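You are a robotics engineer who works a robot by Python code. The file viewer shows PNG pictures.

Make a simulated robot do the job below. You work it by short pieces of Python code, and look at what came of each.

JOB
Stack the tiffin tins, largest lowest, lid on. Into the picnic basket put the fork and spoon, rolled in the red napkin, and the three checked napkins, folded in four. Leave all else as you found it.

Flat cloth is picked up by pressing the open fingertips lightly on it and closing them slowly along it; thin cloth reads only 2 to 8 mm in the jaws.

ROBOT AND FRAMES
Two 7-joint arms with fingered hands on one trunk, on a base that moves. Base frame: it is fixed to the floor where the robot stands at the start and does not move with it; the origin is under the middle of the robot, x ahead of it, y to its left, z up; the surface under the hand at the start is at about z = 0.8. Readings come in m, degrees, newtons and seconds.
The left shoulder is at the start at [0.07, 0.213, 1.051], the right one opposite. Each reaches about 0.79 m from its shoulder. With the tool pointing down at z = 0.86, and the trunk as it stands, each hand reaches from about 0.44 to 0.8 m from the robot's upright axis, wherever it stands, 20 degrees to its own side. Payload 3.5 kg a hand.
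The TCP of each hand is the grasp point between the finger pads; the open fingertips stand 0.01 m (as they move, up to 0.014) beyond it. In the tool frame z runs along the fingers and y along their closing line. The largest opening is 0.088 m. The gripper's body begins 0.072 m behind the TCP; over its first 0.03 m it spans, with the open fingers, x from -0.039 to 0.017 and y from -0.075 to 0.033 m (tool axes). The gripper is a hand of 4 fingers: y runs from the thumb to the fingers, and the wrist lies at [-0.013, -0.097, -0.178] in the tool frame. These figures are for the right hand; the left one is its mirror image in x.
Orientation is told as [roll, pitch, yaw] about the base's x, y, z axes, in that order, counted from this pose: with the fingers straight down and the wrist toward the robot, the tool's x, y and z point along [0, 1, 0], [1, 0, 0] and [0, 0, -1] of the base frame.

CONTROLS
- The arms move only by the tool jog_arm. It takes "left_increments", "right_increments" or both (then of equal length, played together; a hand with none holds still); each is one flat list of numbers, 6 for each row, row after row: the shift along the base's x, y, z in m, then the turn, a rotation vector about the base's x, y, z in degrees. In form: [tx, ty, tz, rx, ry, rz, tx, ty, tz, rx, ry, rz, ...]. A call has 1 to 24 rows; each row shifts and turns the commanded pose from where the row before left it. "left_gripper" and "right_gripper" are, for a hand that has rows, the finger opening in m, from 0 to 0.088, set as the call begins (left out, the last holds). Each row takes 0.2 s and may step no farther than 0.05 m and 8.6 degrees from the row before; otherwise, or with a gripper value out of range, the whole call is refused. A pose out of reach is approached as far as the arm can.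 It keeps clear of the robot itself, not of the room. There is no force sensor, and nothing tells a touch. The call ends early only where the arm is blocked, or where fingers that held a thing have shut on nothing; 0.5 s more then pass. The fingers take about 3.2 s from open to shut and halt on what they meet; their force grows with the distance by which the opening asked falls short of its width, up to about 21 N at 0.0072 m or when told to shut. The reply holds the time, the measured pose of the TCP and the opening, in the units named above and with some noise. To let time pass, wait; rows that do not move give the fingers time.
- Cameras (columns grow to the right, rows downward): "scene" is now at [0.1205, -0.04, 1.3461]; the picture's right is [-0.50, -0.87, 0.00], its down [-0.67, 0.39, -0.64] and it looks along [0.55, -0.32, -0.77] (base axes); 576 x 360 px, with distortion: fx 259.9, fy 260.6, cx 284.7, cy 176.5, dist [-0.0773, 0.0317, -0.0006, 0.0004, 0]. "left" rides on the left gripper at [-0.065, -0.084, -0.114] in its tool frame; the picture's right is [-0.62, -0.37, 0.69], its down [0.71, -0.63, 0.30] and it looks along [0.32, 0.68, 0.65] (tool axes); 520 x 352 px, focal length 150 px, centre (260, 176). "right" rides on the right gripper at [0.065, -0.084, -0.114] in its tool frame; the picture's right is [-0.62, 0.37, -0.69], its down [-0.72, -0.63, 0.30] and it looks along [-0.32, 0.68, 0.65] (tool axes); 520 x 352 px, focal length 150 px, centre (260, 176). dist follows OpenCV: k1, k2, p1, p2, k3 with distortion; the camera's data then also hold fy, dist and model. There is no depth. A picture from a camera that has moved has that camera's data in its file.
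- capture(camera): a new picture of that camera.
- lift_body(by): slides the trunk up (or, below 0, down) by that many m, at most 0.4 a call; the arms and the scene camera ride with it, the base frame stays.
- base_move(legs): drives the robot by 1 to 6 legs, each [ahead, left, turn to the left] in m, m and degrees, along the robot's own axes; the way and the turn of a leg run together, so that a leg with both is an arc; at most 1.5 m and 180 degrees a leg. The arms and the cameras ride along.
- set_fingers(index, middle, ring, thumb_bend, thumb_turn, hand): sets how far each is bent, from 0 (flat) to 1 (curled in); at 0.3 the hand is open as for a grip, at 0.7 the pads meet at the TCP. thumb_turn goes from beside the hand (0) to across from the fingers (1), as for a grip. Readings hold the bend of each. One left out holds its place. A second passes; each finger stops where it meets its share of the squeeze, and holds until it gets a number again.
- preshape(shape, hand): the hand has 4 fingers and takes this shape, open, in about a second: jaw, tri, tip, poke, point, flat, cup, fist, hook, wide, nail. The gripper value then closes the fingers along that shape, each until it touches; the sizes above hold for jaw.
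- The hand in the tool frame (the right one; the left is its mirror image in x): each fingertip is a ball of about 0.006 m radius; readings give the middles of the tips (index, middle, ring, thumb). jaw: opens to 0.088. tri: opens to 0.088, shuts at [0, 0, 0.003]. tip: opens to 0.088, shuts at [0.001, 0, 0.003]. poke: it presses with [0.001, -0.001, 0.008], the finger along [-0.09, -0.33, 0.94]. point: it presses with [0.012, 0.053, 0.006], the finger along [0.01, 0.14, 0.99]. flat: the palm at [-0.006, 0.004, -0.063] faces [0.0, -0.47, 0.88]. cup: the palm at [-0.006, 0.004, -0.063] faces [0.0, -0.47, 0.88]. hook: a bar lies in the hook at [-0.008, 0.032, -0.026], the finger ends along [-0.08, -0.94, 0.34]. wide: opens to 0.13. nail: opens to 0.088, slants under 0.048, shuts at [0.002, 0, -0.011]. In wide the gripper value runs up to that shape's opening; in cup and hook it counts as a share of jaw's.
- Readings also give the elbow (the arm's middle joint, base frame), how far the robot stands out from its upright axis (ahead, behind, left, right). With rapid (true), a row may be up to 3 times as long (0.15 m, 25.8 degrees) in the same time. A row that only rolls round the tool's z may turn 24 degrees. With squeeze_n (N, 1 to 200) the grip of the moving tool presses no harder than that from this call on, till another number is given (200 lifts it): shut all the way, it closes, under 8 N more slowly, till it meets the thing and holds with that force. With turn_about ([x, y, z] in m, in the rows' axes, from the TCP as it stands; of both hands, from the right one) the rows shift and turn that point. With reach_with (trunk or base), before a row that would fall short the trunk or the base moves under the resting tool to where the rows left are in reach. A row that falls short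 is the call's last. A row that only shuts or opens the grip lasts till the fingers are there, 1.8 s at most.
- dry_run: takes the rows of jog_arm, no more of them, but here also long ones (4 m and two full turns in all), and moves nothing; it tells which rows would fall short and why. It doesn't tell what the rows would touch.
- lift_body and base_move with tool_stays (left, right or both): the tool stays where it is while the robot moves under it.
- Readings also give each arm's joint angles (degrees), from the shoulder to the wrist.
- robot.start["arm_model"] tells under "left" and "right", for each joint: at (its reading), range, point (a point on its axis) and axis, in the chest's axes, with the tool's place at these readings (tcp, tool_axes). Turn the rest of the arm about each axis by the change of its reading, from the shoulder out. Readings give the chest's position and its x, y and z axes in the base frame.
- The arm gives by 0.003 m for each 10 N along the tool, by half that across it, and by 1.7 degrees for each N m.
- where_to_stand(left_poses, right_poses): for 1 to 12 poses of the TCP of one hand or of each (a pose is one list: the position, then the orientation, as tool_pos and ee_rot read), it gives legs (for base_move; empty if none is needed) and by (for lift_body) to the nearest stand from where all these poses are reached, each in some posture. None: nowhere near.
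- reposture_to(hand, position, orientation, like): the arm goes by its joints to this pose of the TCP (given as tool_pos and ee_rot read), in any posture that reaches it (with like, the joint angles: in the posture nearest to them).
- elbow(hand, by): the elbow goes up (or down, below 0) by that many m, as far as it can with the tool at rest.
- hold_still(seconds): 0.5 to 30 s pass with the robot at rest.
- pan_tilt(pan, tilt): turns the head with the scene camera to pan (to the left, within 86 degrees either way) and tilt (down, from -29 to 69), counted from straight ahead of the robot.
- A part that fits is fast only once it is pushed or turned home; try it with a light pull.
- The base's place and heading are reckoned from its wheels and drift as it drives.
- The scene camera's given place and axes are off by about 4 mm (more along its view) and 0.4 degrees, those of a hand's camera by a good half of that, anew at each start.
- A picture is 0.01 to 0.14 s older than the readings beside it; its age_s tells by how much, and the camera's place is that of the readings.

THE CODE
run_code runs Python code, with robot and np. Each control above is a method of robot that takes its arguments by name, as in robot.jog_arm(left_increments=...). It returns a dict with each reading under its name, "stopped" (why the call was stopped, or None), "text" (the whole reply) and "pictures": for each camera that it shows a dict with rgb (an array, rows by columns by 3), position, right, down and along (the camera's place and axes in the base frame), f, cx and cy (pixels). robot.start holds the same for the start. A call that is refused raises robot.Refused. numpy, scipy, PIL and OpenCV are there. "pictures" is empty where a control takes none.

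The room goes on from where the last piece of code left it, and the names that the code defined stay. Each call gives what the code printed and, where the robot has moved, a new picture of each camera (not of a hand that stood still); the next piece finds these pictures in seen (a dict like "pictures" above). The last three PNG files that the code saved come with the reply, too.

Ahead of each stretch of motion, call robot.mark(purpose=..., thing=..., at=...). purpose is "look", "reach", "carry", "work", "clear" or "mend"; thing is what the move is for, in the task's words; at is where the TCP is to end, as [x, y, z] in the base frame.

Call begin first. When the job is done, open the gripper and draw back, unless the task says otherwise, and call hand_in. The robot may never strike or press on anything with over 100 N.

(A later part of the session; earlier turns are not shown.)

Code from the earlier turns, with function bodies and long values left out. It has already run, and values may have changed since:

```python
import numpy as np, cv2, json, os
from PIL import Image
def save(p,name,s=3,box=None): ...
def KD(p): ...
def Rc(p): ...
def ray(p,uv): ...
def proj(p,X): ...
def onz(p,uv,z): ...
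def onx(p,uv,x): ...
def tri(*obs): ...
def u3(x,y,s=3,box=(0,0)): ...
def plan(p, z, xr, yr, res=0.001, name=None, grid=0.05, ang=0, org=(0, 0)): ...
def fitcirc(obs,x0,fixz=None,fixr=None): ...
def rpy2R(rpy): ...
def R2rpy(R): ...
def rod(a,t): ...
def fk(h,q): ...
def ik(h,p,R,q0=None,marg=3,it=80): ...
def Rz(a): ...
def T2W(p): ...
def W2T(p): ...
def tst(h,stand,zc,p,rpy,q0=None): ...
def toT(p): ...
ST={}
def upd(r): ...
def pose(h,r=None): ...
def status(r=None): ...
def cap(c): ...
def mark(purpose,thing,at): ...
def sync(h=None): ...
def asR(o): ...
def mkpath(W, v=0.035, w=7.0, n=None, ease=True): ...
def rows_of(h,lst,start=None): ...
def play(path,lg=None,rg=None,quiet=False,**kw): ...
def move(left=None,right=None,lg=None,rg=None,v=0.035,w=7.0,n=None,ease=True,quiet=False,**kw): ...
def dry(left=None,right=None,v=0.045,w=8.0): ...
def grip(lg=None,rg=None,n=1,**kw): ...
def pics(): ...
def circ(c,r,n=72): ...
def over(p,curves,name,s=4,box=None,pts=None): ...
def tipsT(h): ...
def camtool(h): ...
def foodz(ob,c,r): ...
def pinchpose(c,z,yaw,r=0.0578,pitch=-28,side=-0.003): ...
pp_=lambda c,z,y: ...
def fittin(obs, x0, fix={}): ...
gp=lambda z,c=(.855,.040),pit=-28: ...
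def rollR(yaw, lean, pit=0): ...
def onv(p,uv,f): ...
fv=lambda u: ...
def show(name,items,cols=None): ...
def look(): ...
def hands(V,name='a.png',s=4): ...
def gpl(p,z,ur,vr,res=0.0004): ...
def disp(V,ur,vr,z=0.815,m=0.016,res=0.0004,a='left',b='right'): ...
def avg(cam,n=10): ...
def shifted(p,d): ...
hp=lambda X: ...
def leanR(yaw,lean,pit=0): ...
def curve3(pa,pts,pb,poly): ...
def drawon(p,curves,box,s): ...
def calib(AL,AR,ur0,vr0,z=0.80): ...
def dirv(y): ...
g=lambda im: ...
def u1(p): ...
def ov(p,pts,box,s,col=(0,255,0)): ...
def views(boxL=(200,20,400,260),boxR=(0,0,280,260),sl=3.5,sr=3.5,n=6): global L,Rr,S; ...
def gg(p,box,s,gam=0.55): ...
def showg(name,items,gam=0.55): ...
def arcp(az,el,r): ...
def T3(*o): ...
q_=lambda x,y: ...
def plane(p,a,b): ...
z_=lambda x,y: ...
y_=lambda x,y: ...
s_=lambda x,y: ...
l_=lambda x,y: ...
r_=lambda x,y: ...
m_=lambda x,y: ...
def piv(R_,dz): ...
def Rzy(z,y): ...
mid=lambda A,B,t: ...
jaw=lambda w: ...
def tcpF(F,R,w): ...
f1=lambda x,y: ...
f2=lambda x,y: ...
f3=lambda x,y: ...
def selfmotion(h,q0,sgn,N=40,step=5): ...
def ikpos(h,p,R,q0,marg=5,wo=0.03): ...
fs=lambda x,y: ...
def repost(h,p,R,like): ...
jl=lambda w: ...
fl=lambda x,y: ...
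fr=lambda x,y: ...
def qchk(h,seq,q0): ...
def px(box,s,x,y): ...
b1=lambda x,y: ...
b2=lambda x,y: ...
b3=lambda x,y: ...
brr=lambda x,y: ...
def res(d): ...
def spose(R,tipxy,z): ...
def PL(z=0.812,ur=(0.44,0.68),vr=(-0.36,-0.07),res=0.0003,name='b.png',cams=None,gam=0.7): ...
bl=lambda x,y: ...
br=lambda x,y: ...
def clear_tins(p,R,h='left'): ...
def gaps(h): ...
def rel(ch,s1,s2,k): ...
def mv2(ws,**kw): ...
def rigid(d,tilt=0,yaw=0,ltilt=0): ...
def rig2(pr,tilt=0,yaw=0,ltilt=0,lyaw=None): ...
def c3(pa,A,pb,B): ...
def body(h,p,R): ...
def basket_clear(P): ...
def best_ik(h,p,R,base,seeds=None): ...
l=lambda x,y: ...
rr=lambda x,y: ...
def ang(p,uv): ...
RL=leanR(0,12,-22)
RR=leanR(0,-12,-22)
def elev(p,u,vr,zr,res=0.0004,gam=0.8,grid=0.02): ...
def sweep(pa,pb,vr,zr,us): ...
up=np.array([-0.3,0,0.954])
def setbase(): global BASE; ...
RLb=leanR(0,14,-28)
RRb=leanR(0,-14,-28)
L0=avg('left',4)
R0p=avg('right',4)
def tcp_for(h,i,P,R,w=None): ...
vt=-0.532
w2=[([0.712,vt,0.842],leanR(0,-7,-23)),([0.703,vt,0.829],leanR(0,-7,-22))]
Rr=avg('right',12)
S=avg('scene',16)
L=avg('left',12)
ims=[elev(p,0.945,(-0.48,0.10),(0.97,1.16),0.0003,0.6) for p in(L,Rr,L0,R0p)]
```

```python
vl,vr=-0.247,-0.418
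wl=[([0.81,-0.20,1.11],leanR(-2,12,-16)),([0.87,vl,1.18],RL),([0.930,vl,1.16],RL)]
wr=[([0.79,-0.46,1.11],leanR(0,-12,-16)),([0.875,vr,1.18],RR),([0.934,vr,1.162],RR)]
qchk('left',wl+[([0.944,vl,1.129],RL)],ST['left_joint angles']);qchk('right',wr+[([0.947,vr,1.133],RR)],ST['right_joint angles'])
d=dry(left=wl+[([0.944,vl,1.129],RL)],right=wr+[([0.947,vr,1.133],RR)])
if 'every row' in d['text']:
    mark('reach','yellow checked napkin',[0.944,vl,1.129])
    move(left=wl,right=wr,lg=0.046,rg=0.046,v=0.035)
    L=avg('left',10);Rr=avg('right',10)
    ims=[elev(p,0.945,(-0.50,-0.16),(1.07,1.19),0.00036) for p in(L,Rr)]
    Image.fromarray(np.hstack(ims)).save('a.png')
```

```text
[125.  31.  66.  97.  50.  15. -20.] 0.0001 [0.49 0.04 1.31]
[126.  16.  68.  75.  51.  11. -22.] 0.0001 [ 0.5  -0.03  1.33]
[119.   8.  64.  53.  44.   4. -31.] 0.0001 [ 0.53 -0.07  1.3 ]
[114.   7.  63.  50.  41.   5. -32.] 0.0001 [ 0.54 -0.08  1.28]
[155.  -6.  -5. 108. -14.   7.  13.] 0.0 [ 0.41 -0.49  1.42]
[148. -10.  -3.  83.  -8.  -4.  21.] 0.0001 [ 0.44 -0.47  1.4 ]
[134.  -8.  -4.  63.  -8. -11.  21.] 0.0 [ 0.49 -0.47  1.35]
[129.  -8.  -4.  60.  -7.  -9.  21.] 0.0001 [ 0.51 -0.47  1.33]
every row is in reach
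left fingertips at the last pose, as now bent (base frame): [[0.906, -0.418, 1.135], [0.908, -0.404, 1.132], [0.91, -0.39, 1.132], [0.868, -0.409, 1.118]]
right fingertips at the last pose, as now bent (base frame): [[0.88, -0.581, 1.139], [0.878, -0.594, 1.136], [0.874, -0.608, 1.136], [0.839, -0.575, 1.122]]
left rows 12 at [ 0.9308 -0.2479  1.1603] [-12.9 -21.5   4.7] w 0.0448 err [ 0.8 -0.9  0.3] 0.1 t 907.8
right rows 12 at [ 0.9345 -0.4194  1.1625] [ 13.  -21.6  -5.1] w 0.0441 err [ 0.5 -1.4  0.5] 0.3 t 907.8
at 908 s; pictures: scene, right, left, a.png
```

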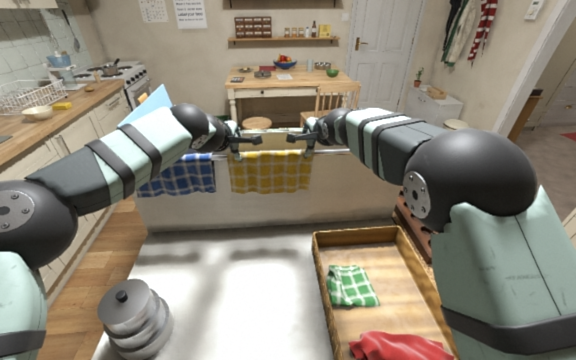

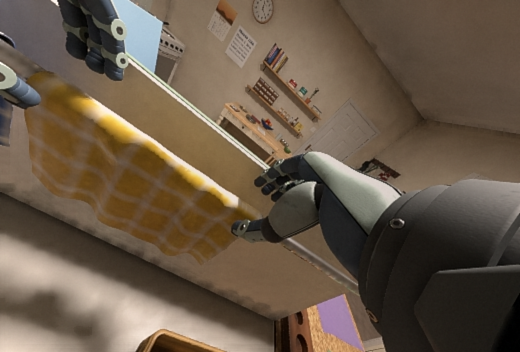

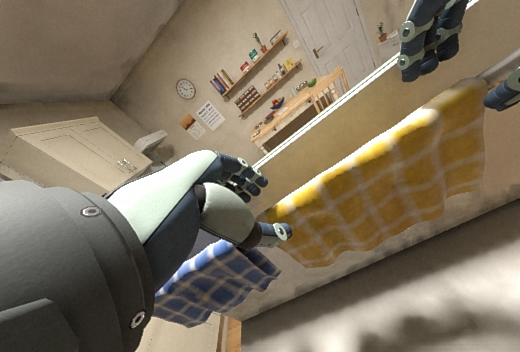

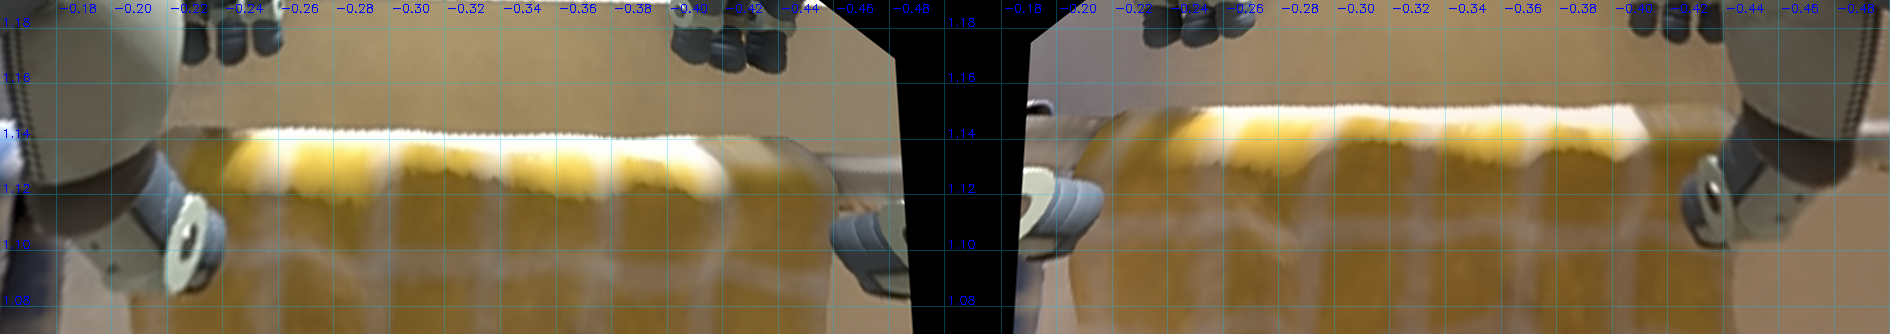

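```python
pl=np.array([0.945,vl,1.129]);pr=np.array([0.948,vr,1.135])
move(left=[(pl,RL)],right=[(pr,RR)],lg=0.036,rg=0.036,v=0.011)
grip(lg=0.004,rg=0.004,squeeze_n=5)
for h in('left','right'): print(h,tipsT(h).round(4),gaps(h)[0])
```

```text
left rows 5 at [ 0.946  -0.2472  1.1286] [-12.8 -21.4   4.7] w 0.036 err [ 1.  -0.2 -0.4] 0.2 t 909.9
right rows 5 at [ 0.9493 -0.4192  1.135 ] [ 13.  -21.6  -5.1] w 0.0357 err [ 1.3 -1.2 -0. ] 0.3 t 909.9
left rows 1 at [ 0.9488 -0.2471  1.1292] [-12.9 -21.6   4.6] w 0.0095 err [ 3.8 -0.1  0.2] 0.2 t 912.0
right rows 1 at [ 0.9507 -0.4195  1.1357] [ 12.9 -21.7  -4.8] w 0.0091 err [ 2.7 -1.5  0.7] 0.2 t 912.0
left [[ 0.9619 -0.252   1.1316]
 [ 0.9626 -0.2378  1.1272]
 [ 0.9618 -0.2232  1.1285]
 [ 0.9371 -0.2481  1.1214]] [0.0151 0.0162 0.0238]
right [[ 0.9598 -0.414   1.1365]
 [ 0.9607 -0.4292  1.1334]
 [ 0.9618 -0.4436  1.1328]
 [ 0.935  -0.4174  1.126 ]] [0.0152 0.0172 0.0261]
at 912 s; pictures: scene, right, left
```

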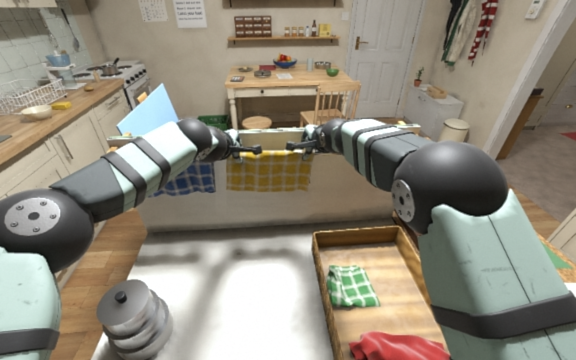

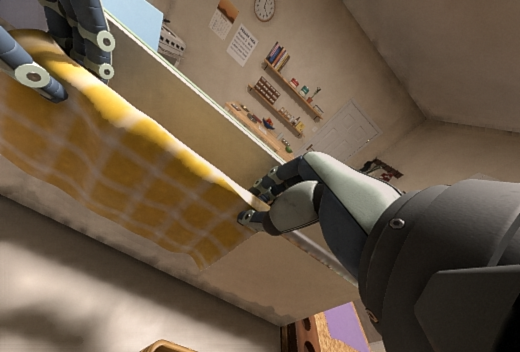

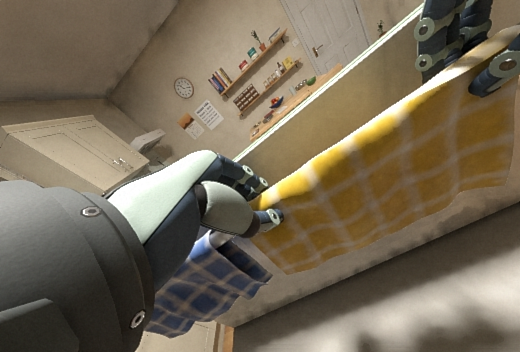

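```python
pl2=np.array([0.948,vl,1.129])+0.022*up;pr2=np.array([0.947,vr,1.134])+0.020*up
mark('work','yellow checked napkin',pl2)
move(left=[(pl2,RL)],right=[(pr2,RR)],n=10,ease=False)
for h in('left','right'): print(h,tipsT(h).round(4),gaps(h)[0])
L=avg('left',8);Rr=avg('right',8)
showg('a.png',[(L,(200,20,520,290),3),(Rr,(0,20,320,290),3)],0.8)
```

```text
left rows 10 at [ 0.9418 -0.2466  1.1491] [-12.9 -21.5   4.7] w 0.0063 err [ 0.4  0.4 -0.9] 0.1 t 914.3
right rows 10 at [ 0.9416 -0.4195  1.1519] [ 12.9 -21.6  -4.8] w 0.0073 err [ 0.6 -1.5 -1.2] 0.1 t 914.3
left [[ 0.9482 -0.252   1.1499]
 [ 0.9484 -0.2383  1.1472]
 [ 0.9503 -0.2231  1.1479]
 [ 0.9352 -0.2489  1.1452]] [0.0022 0.0051 0.018 ]
right [[ 0.9475 -0.4148  1.1521]
 [ 0.9477 -0.4294  1.1501]
 [ 0.9479 -0.4415  1.1493]
 [ 0.9355 -0.4179  1.1486]] [0.0008 0.0048 0.0147]
at 914 s; pictures: scene, right, left, a.png
```

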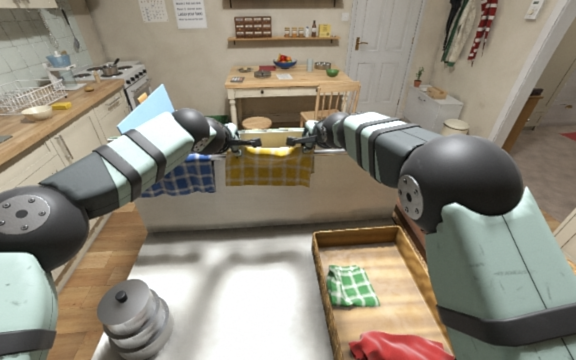

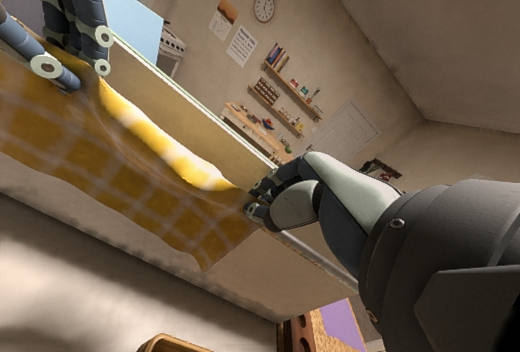

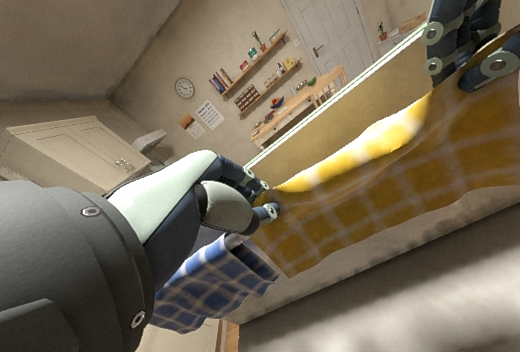

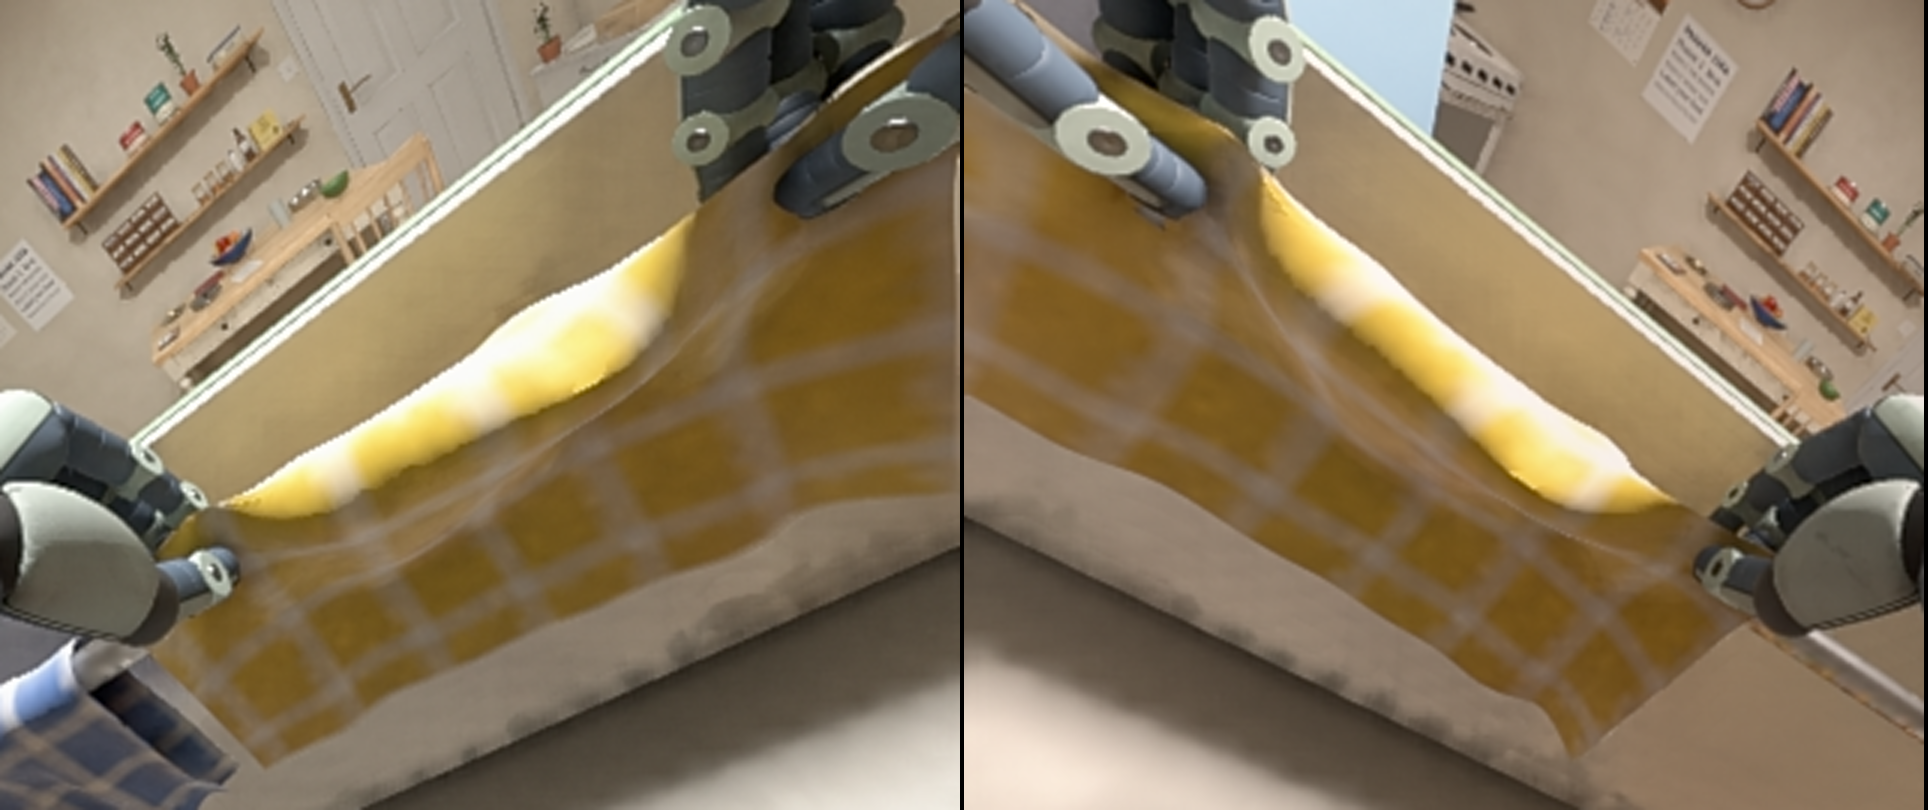

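```python
vl2,vr2=-0.187,-0.358
wl=[([0.934,vl,1.19],RL),([0.895,vl,1.215],RL),([0.81,vl+0.01,1.18],RL),([0.82,vl2-0.015,1.04],RL),([0.835,vl2,0.955],RLb)]
wr=[([0.934,vr,1.193],RR),([0.896,vr,1.217],RR),([0.813,vr+0.01,1.182],RR),([0.825,vr2-0.015,1.04],RR),([0.840,vr2,0.955],RRb)]
d=dry(left=wl,right=wr)
if 'every row' in d['text']:
    mark('carry','yellow checked napkin',[0.69,vl2,0.823])
    move(left=wl[:3],right=wr[:3],v=0.02)
    L=avg('left',4);Rr=avg('right',4)
    showg('a.png',[(L,(200,20,520,320),3),(Rr,(0,20,320,320),3)],0.8)
```

```text
every row is in reach
left fingertips at the last pose, as now bent (base frame): [[0.795, -0.338, 0.956], [0.797, -0.324, 0.952], [0.8, -0.31, 0.952], [0.783, -0.333, 0.951]]
right fingertips at the last pose, as now bent (base frame): [[0.77, -0.499, 0.957], [0.768, -0.514, 0.953], [0.766, -0.527, 0.952], [0.758, -0.5, 0.951]]
left rows 10 at [ 0.8105 -0.2369  1.1798] [-12.9 -21.3   4.9] w 0.0059 err [ 0.5  0.1 -0.2] 0.2 t 917.7
right rows 10 at [ 0.8133 -0.4102  1.1815] [ 12.9 -21.7  -4.9] w 0.0073 err [ 0.3 -2.2 -0.5] 0.2 t 917.7
at 918 s; pictures: scene, right, left, a.png
```

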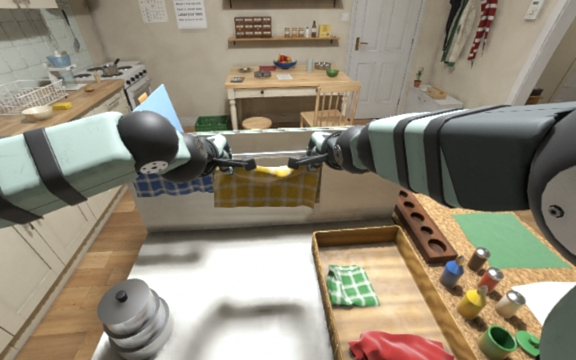

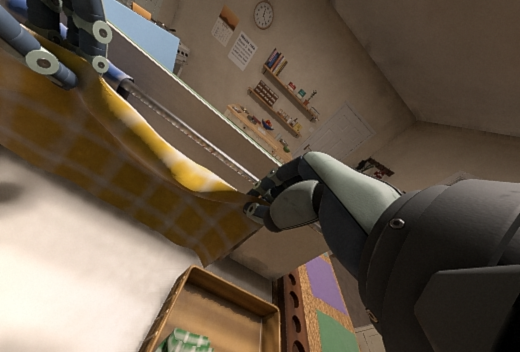

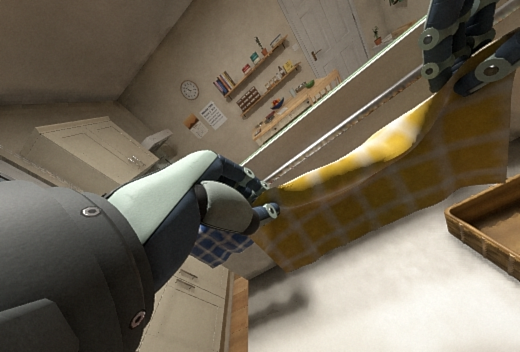

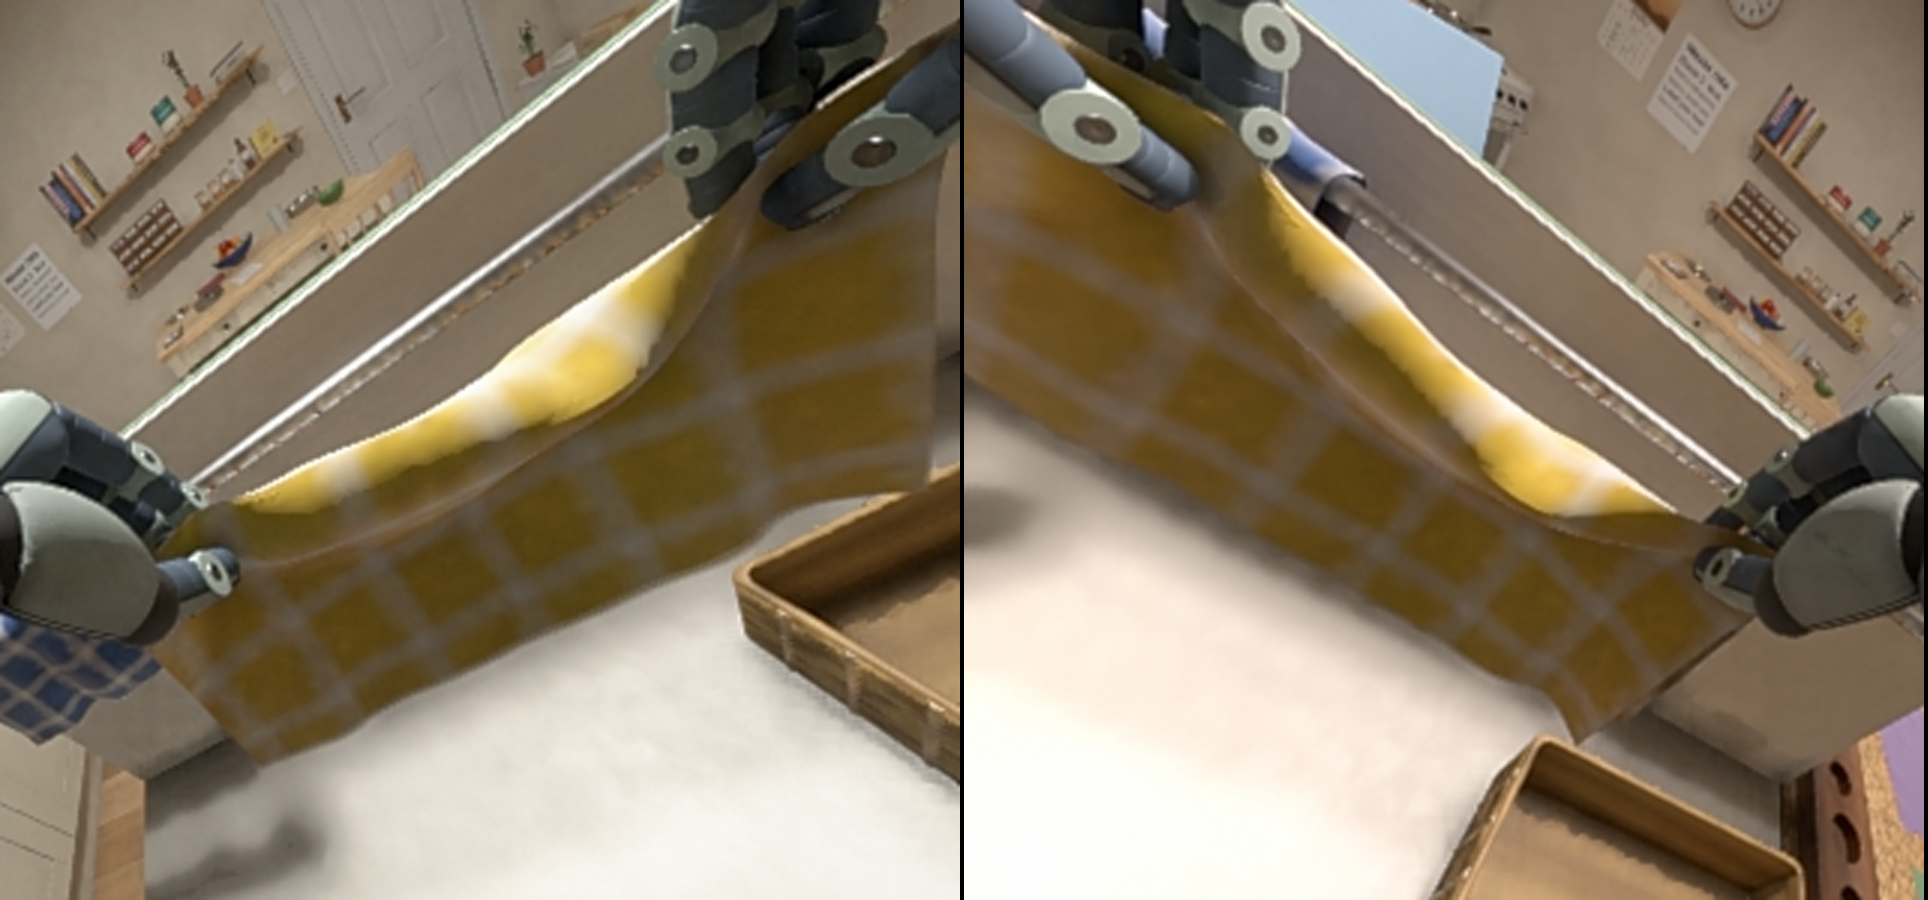

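```python
vl2,vr2=-0.185,-0.358
wl=[([0.82,vl2-0.015,1.04],RL),([0.84,vl2,0.95],RLb)]
wr=[([0.824,vr2-0.015,1.04],RR),([0.844,vr2,0.95],RRb)]
move(left=wl,right=wr,v=0.04)
L0=avg('left',4);R0p=avg('right',4)
wl=[([0.77,vl2,0.87],RLb),([0.725,vl2,0.833],RLb),([0.70,vl2,0.825],RLb)]
wr=[([0.774,vr2,0.87],RRb),([0.729,vr2,0.833],RRb),([0.704,vr2,0.825],RRb)]
move(left=wl,right=wr,v=0.018)
L=avg('left',6);Rr=avg('right',6);S=avg('scene',12)
showg('a.png',[(L,(200,20,520,320),3),(Rr,(0,20,320,320),3)],0.8)
im=plan(u1(S),0.806,(0.62,0.90),(-0.46,-0.10),0.0004,'b.png',grid=0.04)
```

```text
left rows 8 at [ 0.8405 -0.1851  0.9494] [-15.7 -27.2   7.4] w 0.0059 err [ 0.5 -0.1 -0.6] 0.2 t 921.8
right rows 8 at [ 0.8447 -0.3593  0.9496] [ 15.9 -27.4  -7.2] w 0.0073 err [ 0.7 -1.3 -0.4] 0.4 t 921.8
left rows 12 at [ 0.7003 -0.1842  0.8249] [-15.6 -27.3   7.6] w 0.0059 err [ 0.3  0.8 -0.1] 0.4 t 925.5
right rows 12 at [ 0.7051 -0.3599  0.8248] [ 15.8 -27.3  -7.5] w 0.0073 err [ 1.1 -1.9 -0.2] 0.3 t 925.5
at 926 s; pictures: scene, right, left, a.png, b.png
```

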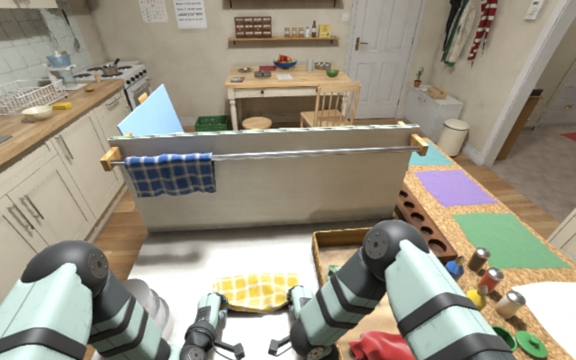

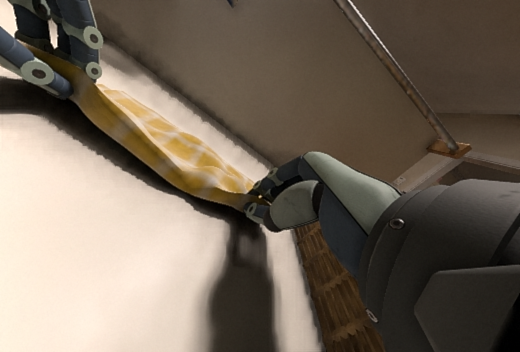

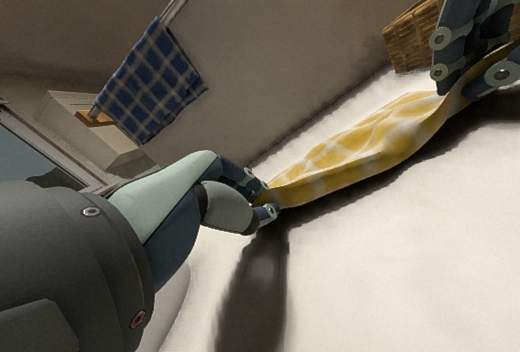

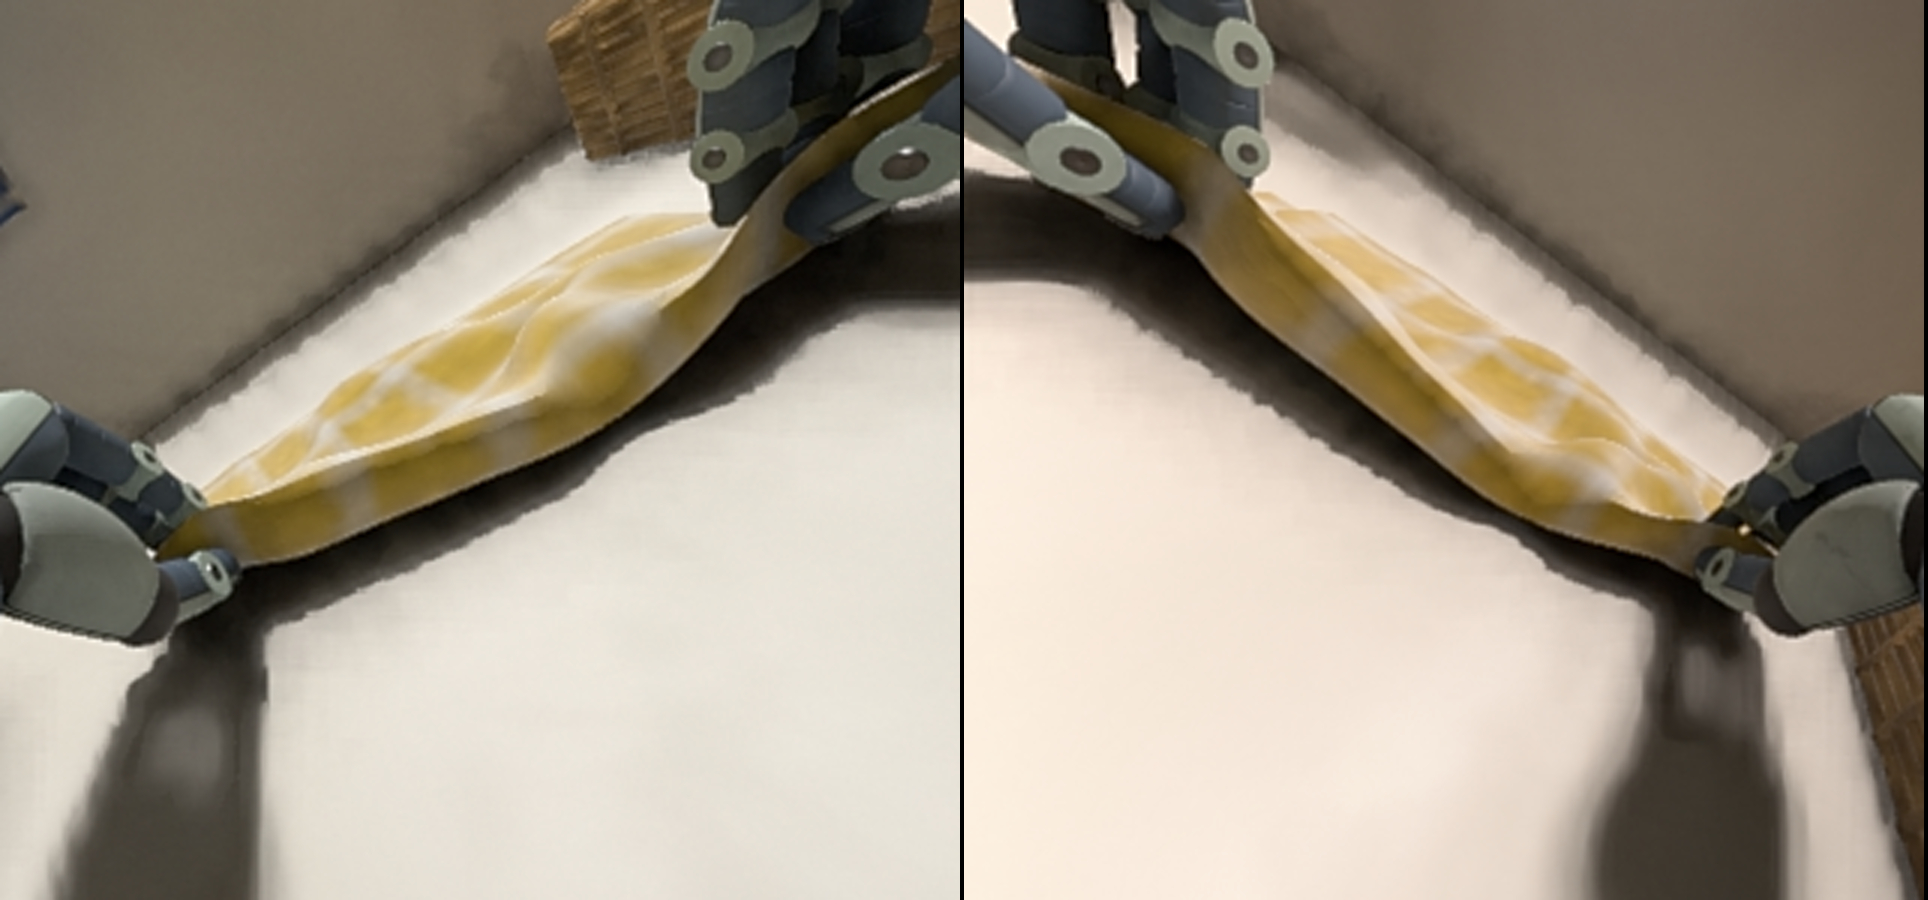

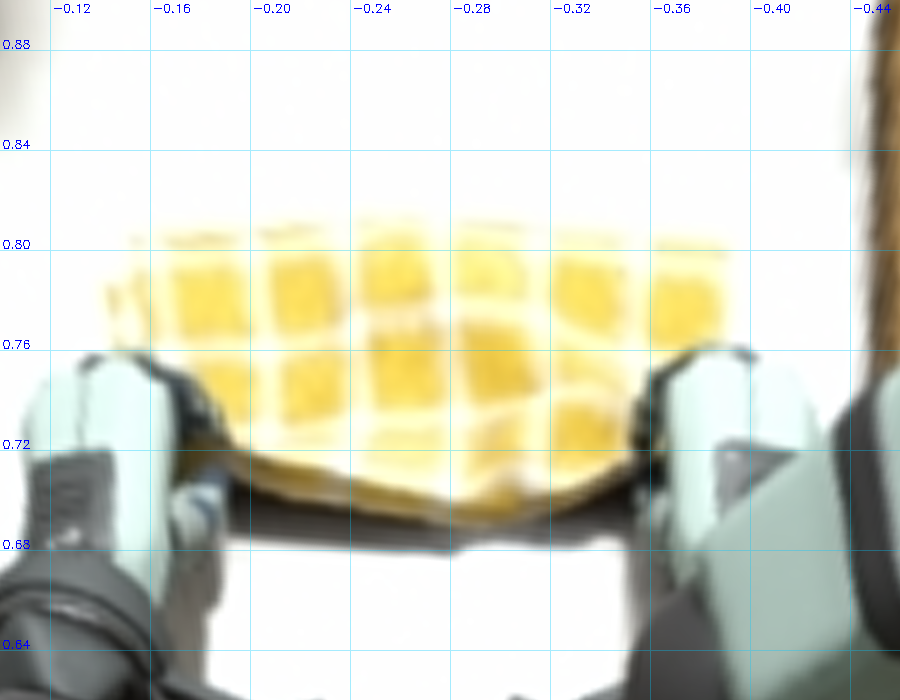

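```python
mark('clear','yellow checked napkin',[0.775,-0.135,0.97])
move(left=[([0.696,vl2,0.828],RLb)],right=[([0.700,vr2,0.828],RRb)],lg=0.03,rg=0.03,n=4,ease=False)
wl=[([0.670,vl2,0.828],leanR(0,14,-18)),([0.670,-0.180,0.87],leanR(-4,14,-10)),([0.71,-0.16,0.93],leanR(-5,11,-10)),([0.77,-0.14,0.975],leanR(-5,8,-10))]
wr=[([0.674,vr2,0.828],leanR(0,-14,-18)),([0.674,-0.355,0.87],leanR(8,-12,-10)),([0.71,-0.335,0.905],leanR(45,-6,-5)),([0.745,-0.30,0.90],leanR(82,0,0))]
for p,R in wl: print(clear_tins(np.array(p),R))
mark('reach','yellow checked napkin',wr[-1][0])
move(left=wl,right=wr,rg=0.042,v=0.025,w=8)
L=avg('left',8);Rr=avg('right',8);S=avg('scene',12)
ims=[plan(u1(p),0.806,(0.63,0.87),(-0.44,-0.10),0.00054,grid=0.04) for p in(S,L,Rr)]
Image.fromarray(np.hstack(ims)).save('a.png')
showg('b.png',[(L,(260,130,520,352),3.5),(Rr,(80,100,300,320),3.5)],0.9)
```

```text
left rows 4 at [ 0.6961 -0.1846  0.828 ] [-15.6 -27.2   7.6] w 0.0297 err [ 0.1  0.4 -0. ] 0.4 t 926.8
right rows 4 at [ 0.7004 -0.3597  0.8273] [ 15.8 -27.2  -7.5] w 0.0297 err [ 0.4 -1.7 -0.7] 0.2 t 926.8
[0.077 0.078 0.104 0.184]
[0.077 0.061 0.09  0.166]
[0.065 0.072 0.108 0.157]
[0.083 0.106 0.137 0.164]
left rows 14 at [ 0.7695 -0.1393  0.9746] [ -8.3 -10.2  -3.6] w 0.0297 err [-0.5  0.7 -0.4] 0.3 t 930.1
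right rows 14 at [ 0.7449 -0.3011  0.9002] [-0.1  0.2 81.9] w 0.0409 err [-0.1 -1.1  0.2] 0.2 t 930.1
at 930 s; pictures: scene, right, left, a.png, b.png
```

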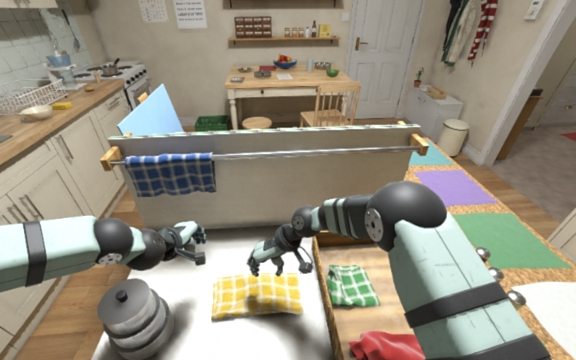

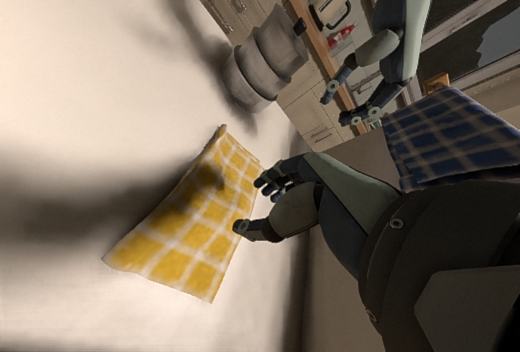

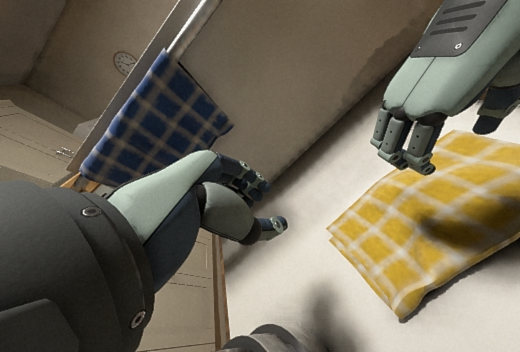

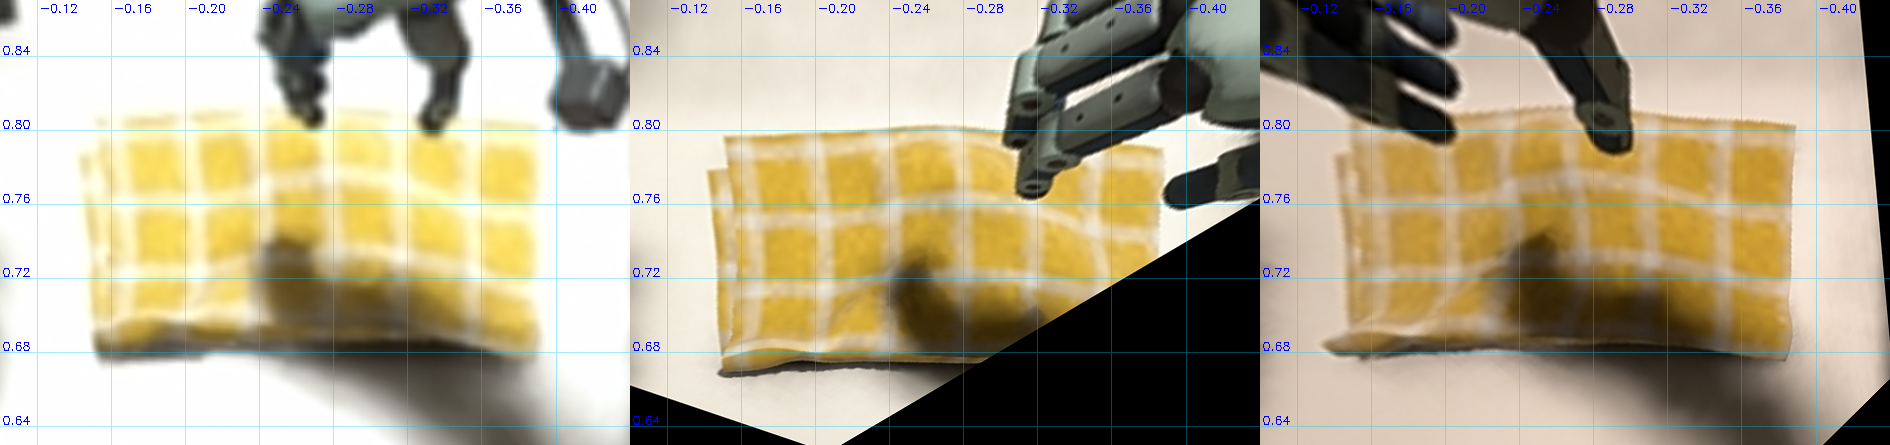

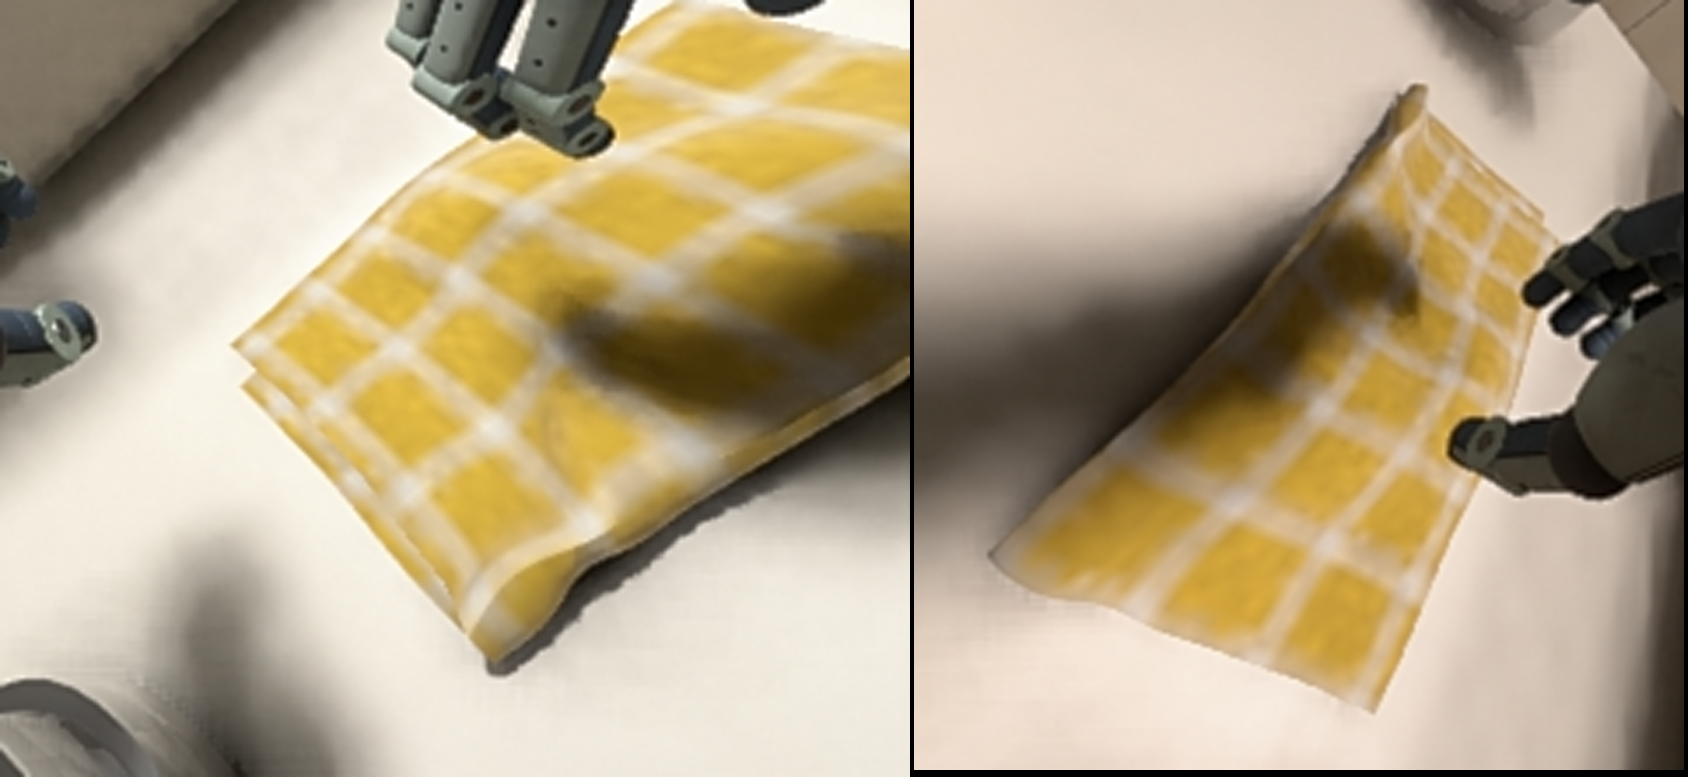

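```python
R90=leanR(90,0,0)
pp=np.array([0.734,-0.266,0.8097])
move(right=[(pp+[0,-0.003,0.03],R90),(pp+[0,0,0.008],R90)],v=0.02)
move(right=[(pp,R90)],n=2,ease=False)
T_=tipsT('right');print(T_)
e=pose('right')[0][2]-pp[2]
if 0.0015<e<0.005:
    mark('work','yellow checked napkin',pp)
    move(right=[(pp+[0,0,0.0005],R90)],rg=0,squeeze_n=10,n=7,ease=False)
    print(tipsT('right'),gaps('right')[0])
L=avg('left',8);Rr=avg('right',8)
ims=[plan(u1(p),0.808,(0.63,0.87),(-0.44,-0.10),0.00054,grid=0.04) for p in(L,Rr)]
Image.fromarray(np.hstack(ims)).save('a.png')
showg('b.png',[(L,(300,130,520,352),3.5),(Rr,(120,100,340,320),3.5)],0.7)
```

```text
right rows 6 at [ 0.7343 -0.2668  0.8171] [-0.1  0.1 89.7] w 0.0409 err [ 0.3 -0.8 -0.6] 0.3 t 931.8
right rows 2 at [ 0.735  -0.2664  0.8126] [-0.3 -0.2 89.8] w 0.0416 err [ 1.  -0.4  2.9] 0.4 t 932.6
[[ 0.7299 -0.2397  0.8094]
 [ 0.7436 -0.2393  0.8098]
 [ 0.7585 -0.2393  0.8131]
 [ 0.7351 -0.2946  0.8105]]
right rows 7 at [ 0.7351 -0.2657  0.8131] [-0.4 -0.1 89.8] w 0.0003 err [1.1 0.3 2.9] 0.5 t 936.3
[[ 0.7316 -0.2604  0.8105]
 [ 0.7441 -0.2634  0.8102]
 [ 0.7585 -0.2677  0.8133]
 [ 0.7342 -0.2731  0.8103]] [0.001  0.0019 0.0131]
at 936 s; pictures: scene, right, a.png, b.png
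```

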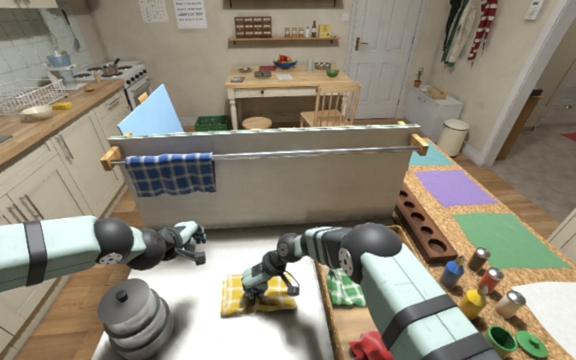

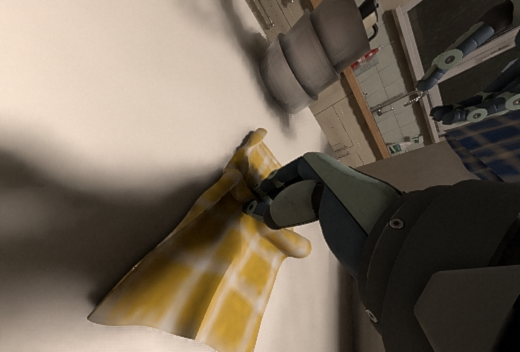

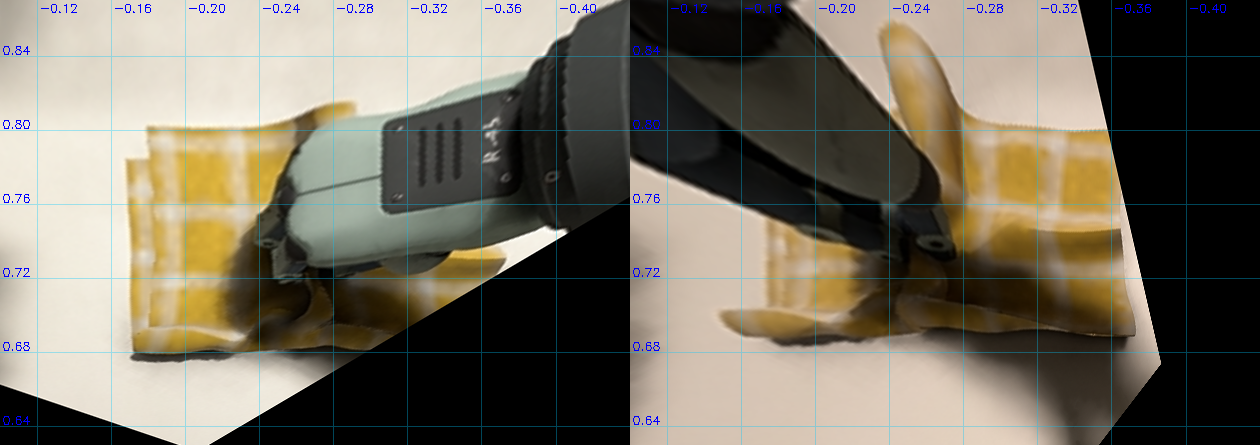

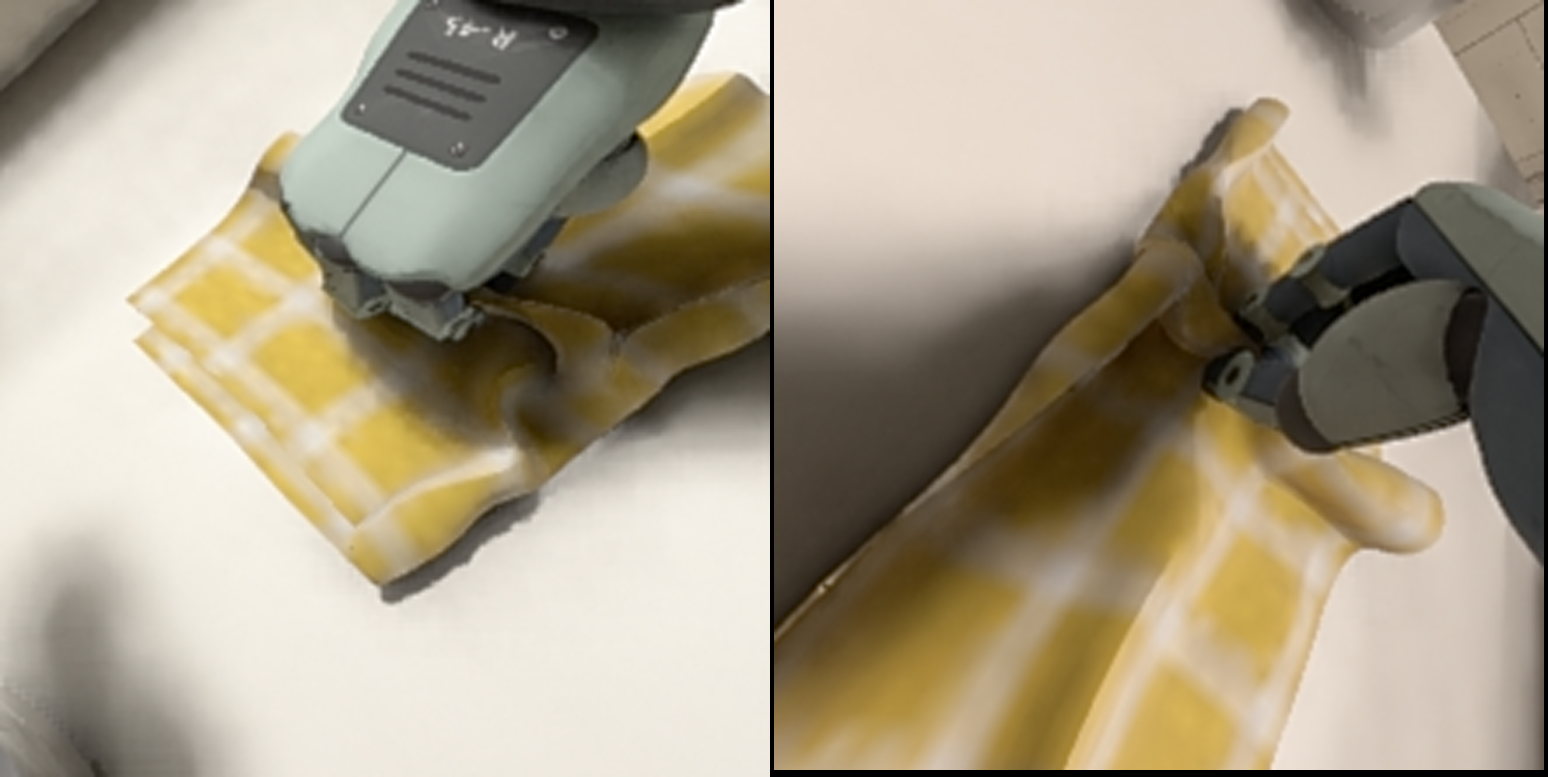

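```python
mark('work','yellow checked napkin',pp+[0.01,-0.02,0.17])
move(right=[(pp+[0,0,0.05],R90)],v=0.012,squeeze_n=12)
L1=avg('left',4);R1=avg('right',4)
move(right=[(pp+[0.01,-0.025,0.17],leanR(86,0,0))],v=0.022)
print(gaps('right')[0])
L=avg('left',8);Rr=avg('right',8);S=avg('scene',8)
showg('a.png',[(L1,(260,60,520,352),3),(R1,(60,60,340,352),3)],0.7)
showg('b.png',[(L,(300,0,520,260),3),(Rr,(110,110,330,330),3.3),(S,(220,210,320,330),5)],0.7)
```

```text
right rows 6 at [ 0.7348 -0.2665  0.8597] [-0.2  0.1 89.7] w 0.0 err [ 0.8 -0.5 -0. ] 0.4 t 937.8
right rows 7 at [ 0.745  -0.2915  0.9804] [ 0.2 -0.2 86.1] w 0.0 err [ 1.  -0.5  0.7] 0.3 t 939.7
[0.0018 0.0022 0.0136]
at 940 s; pictures: scene, right, a.png, b.png
```

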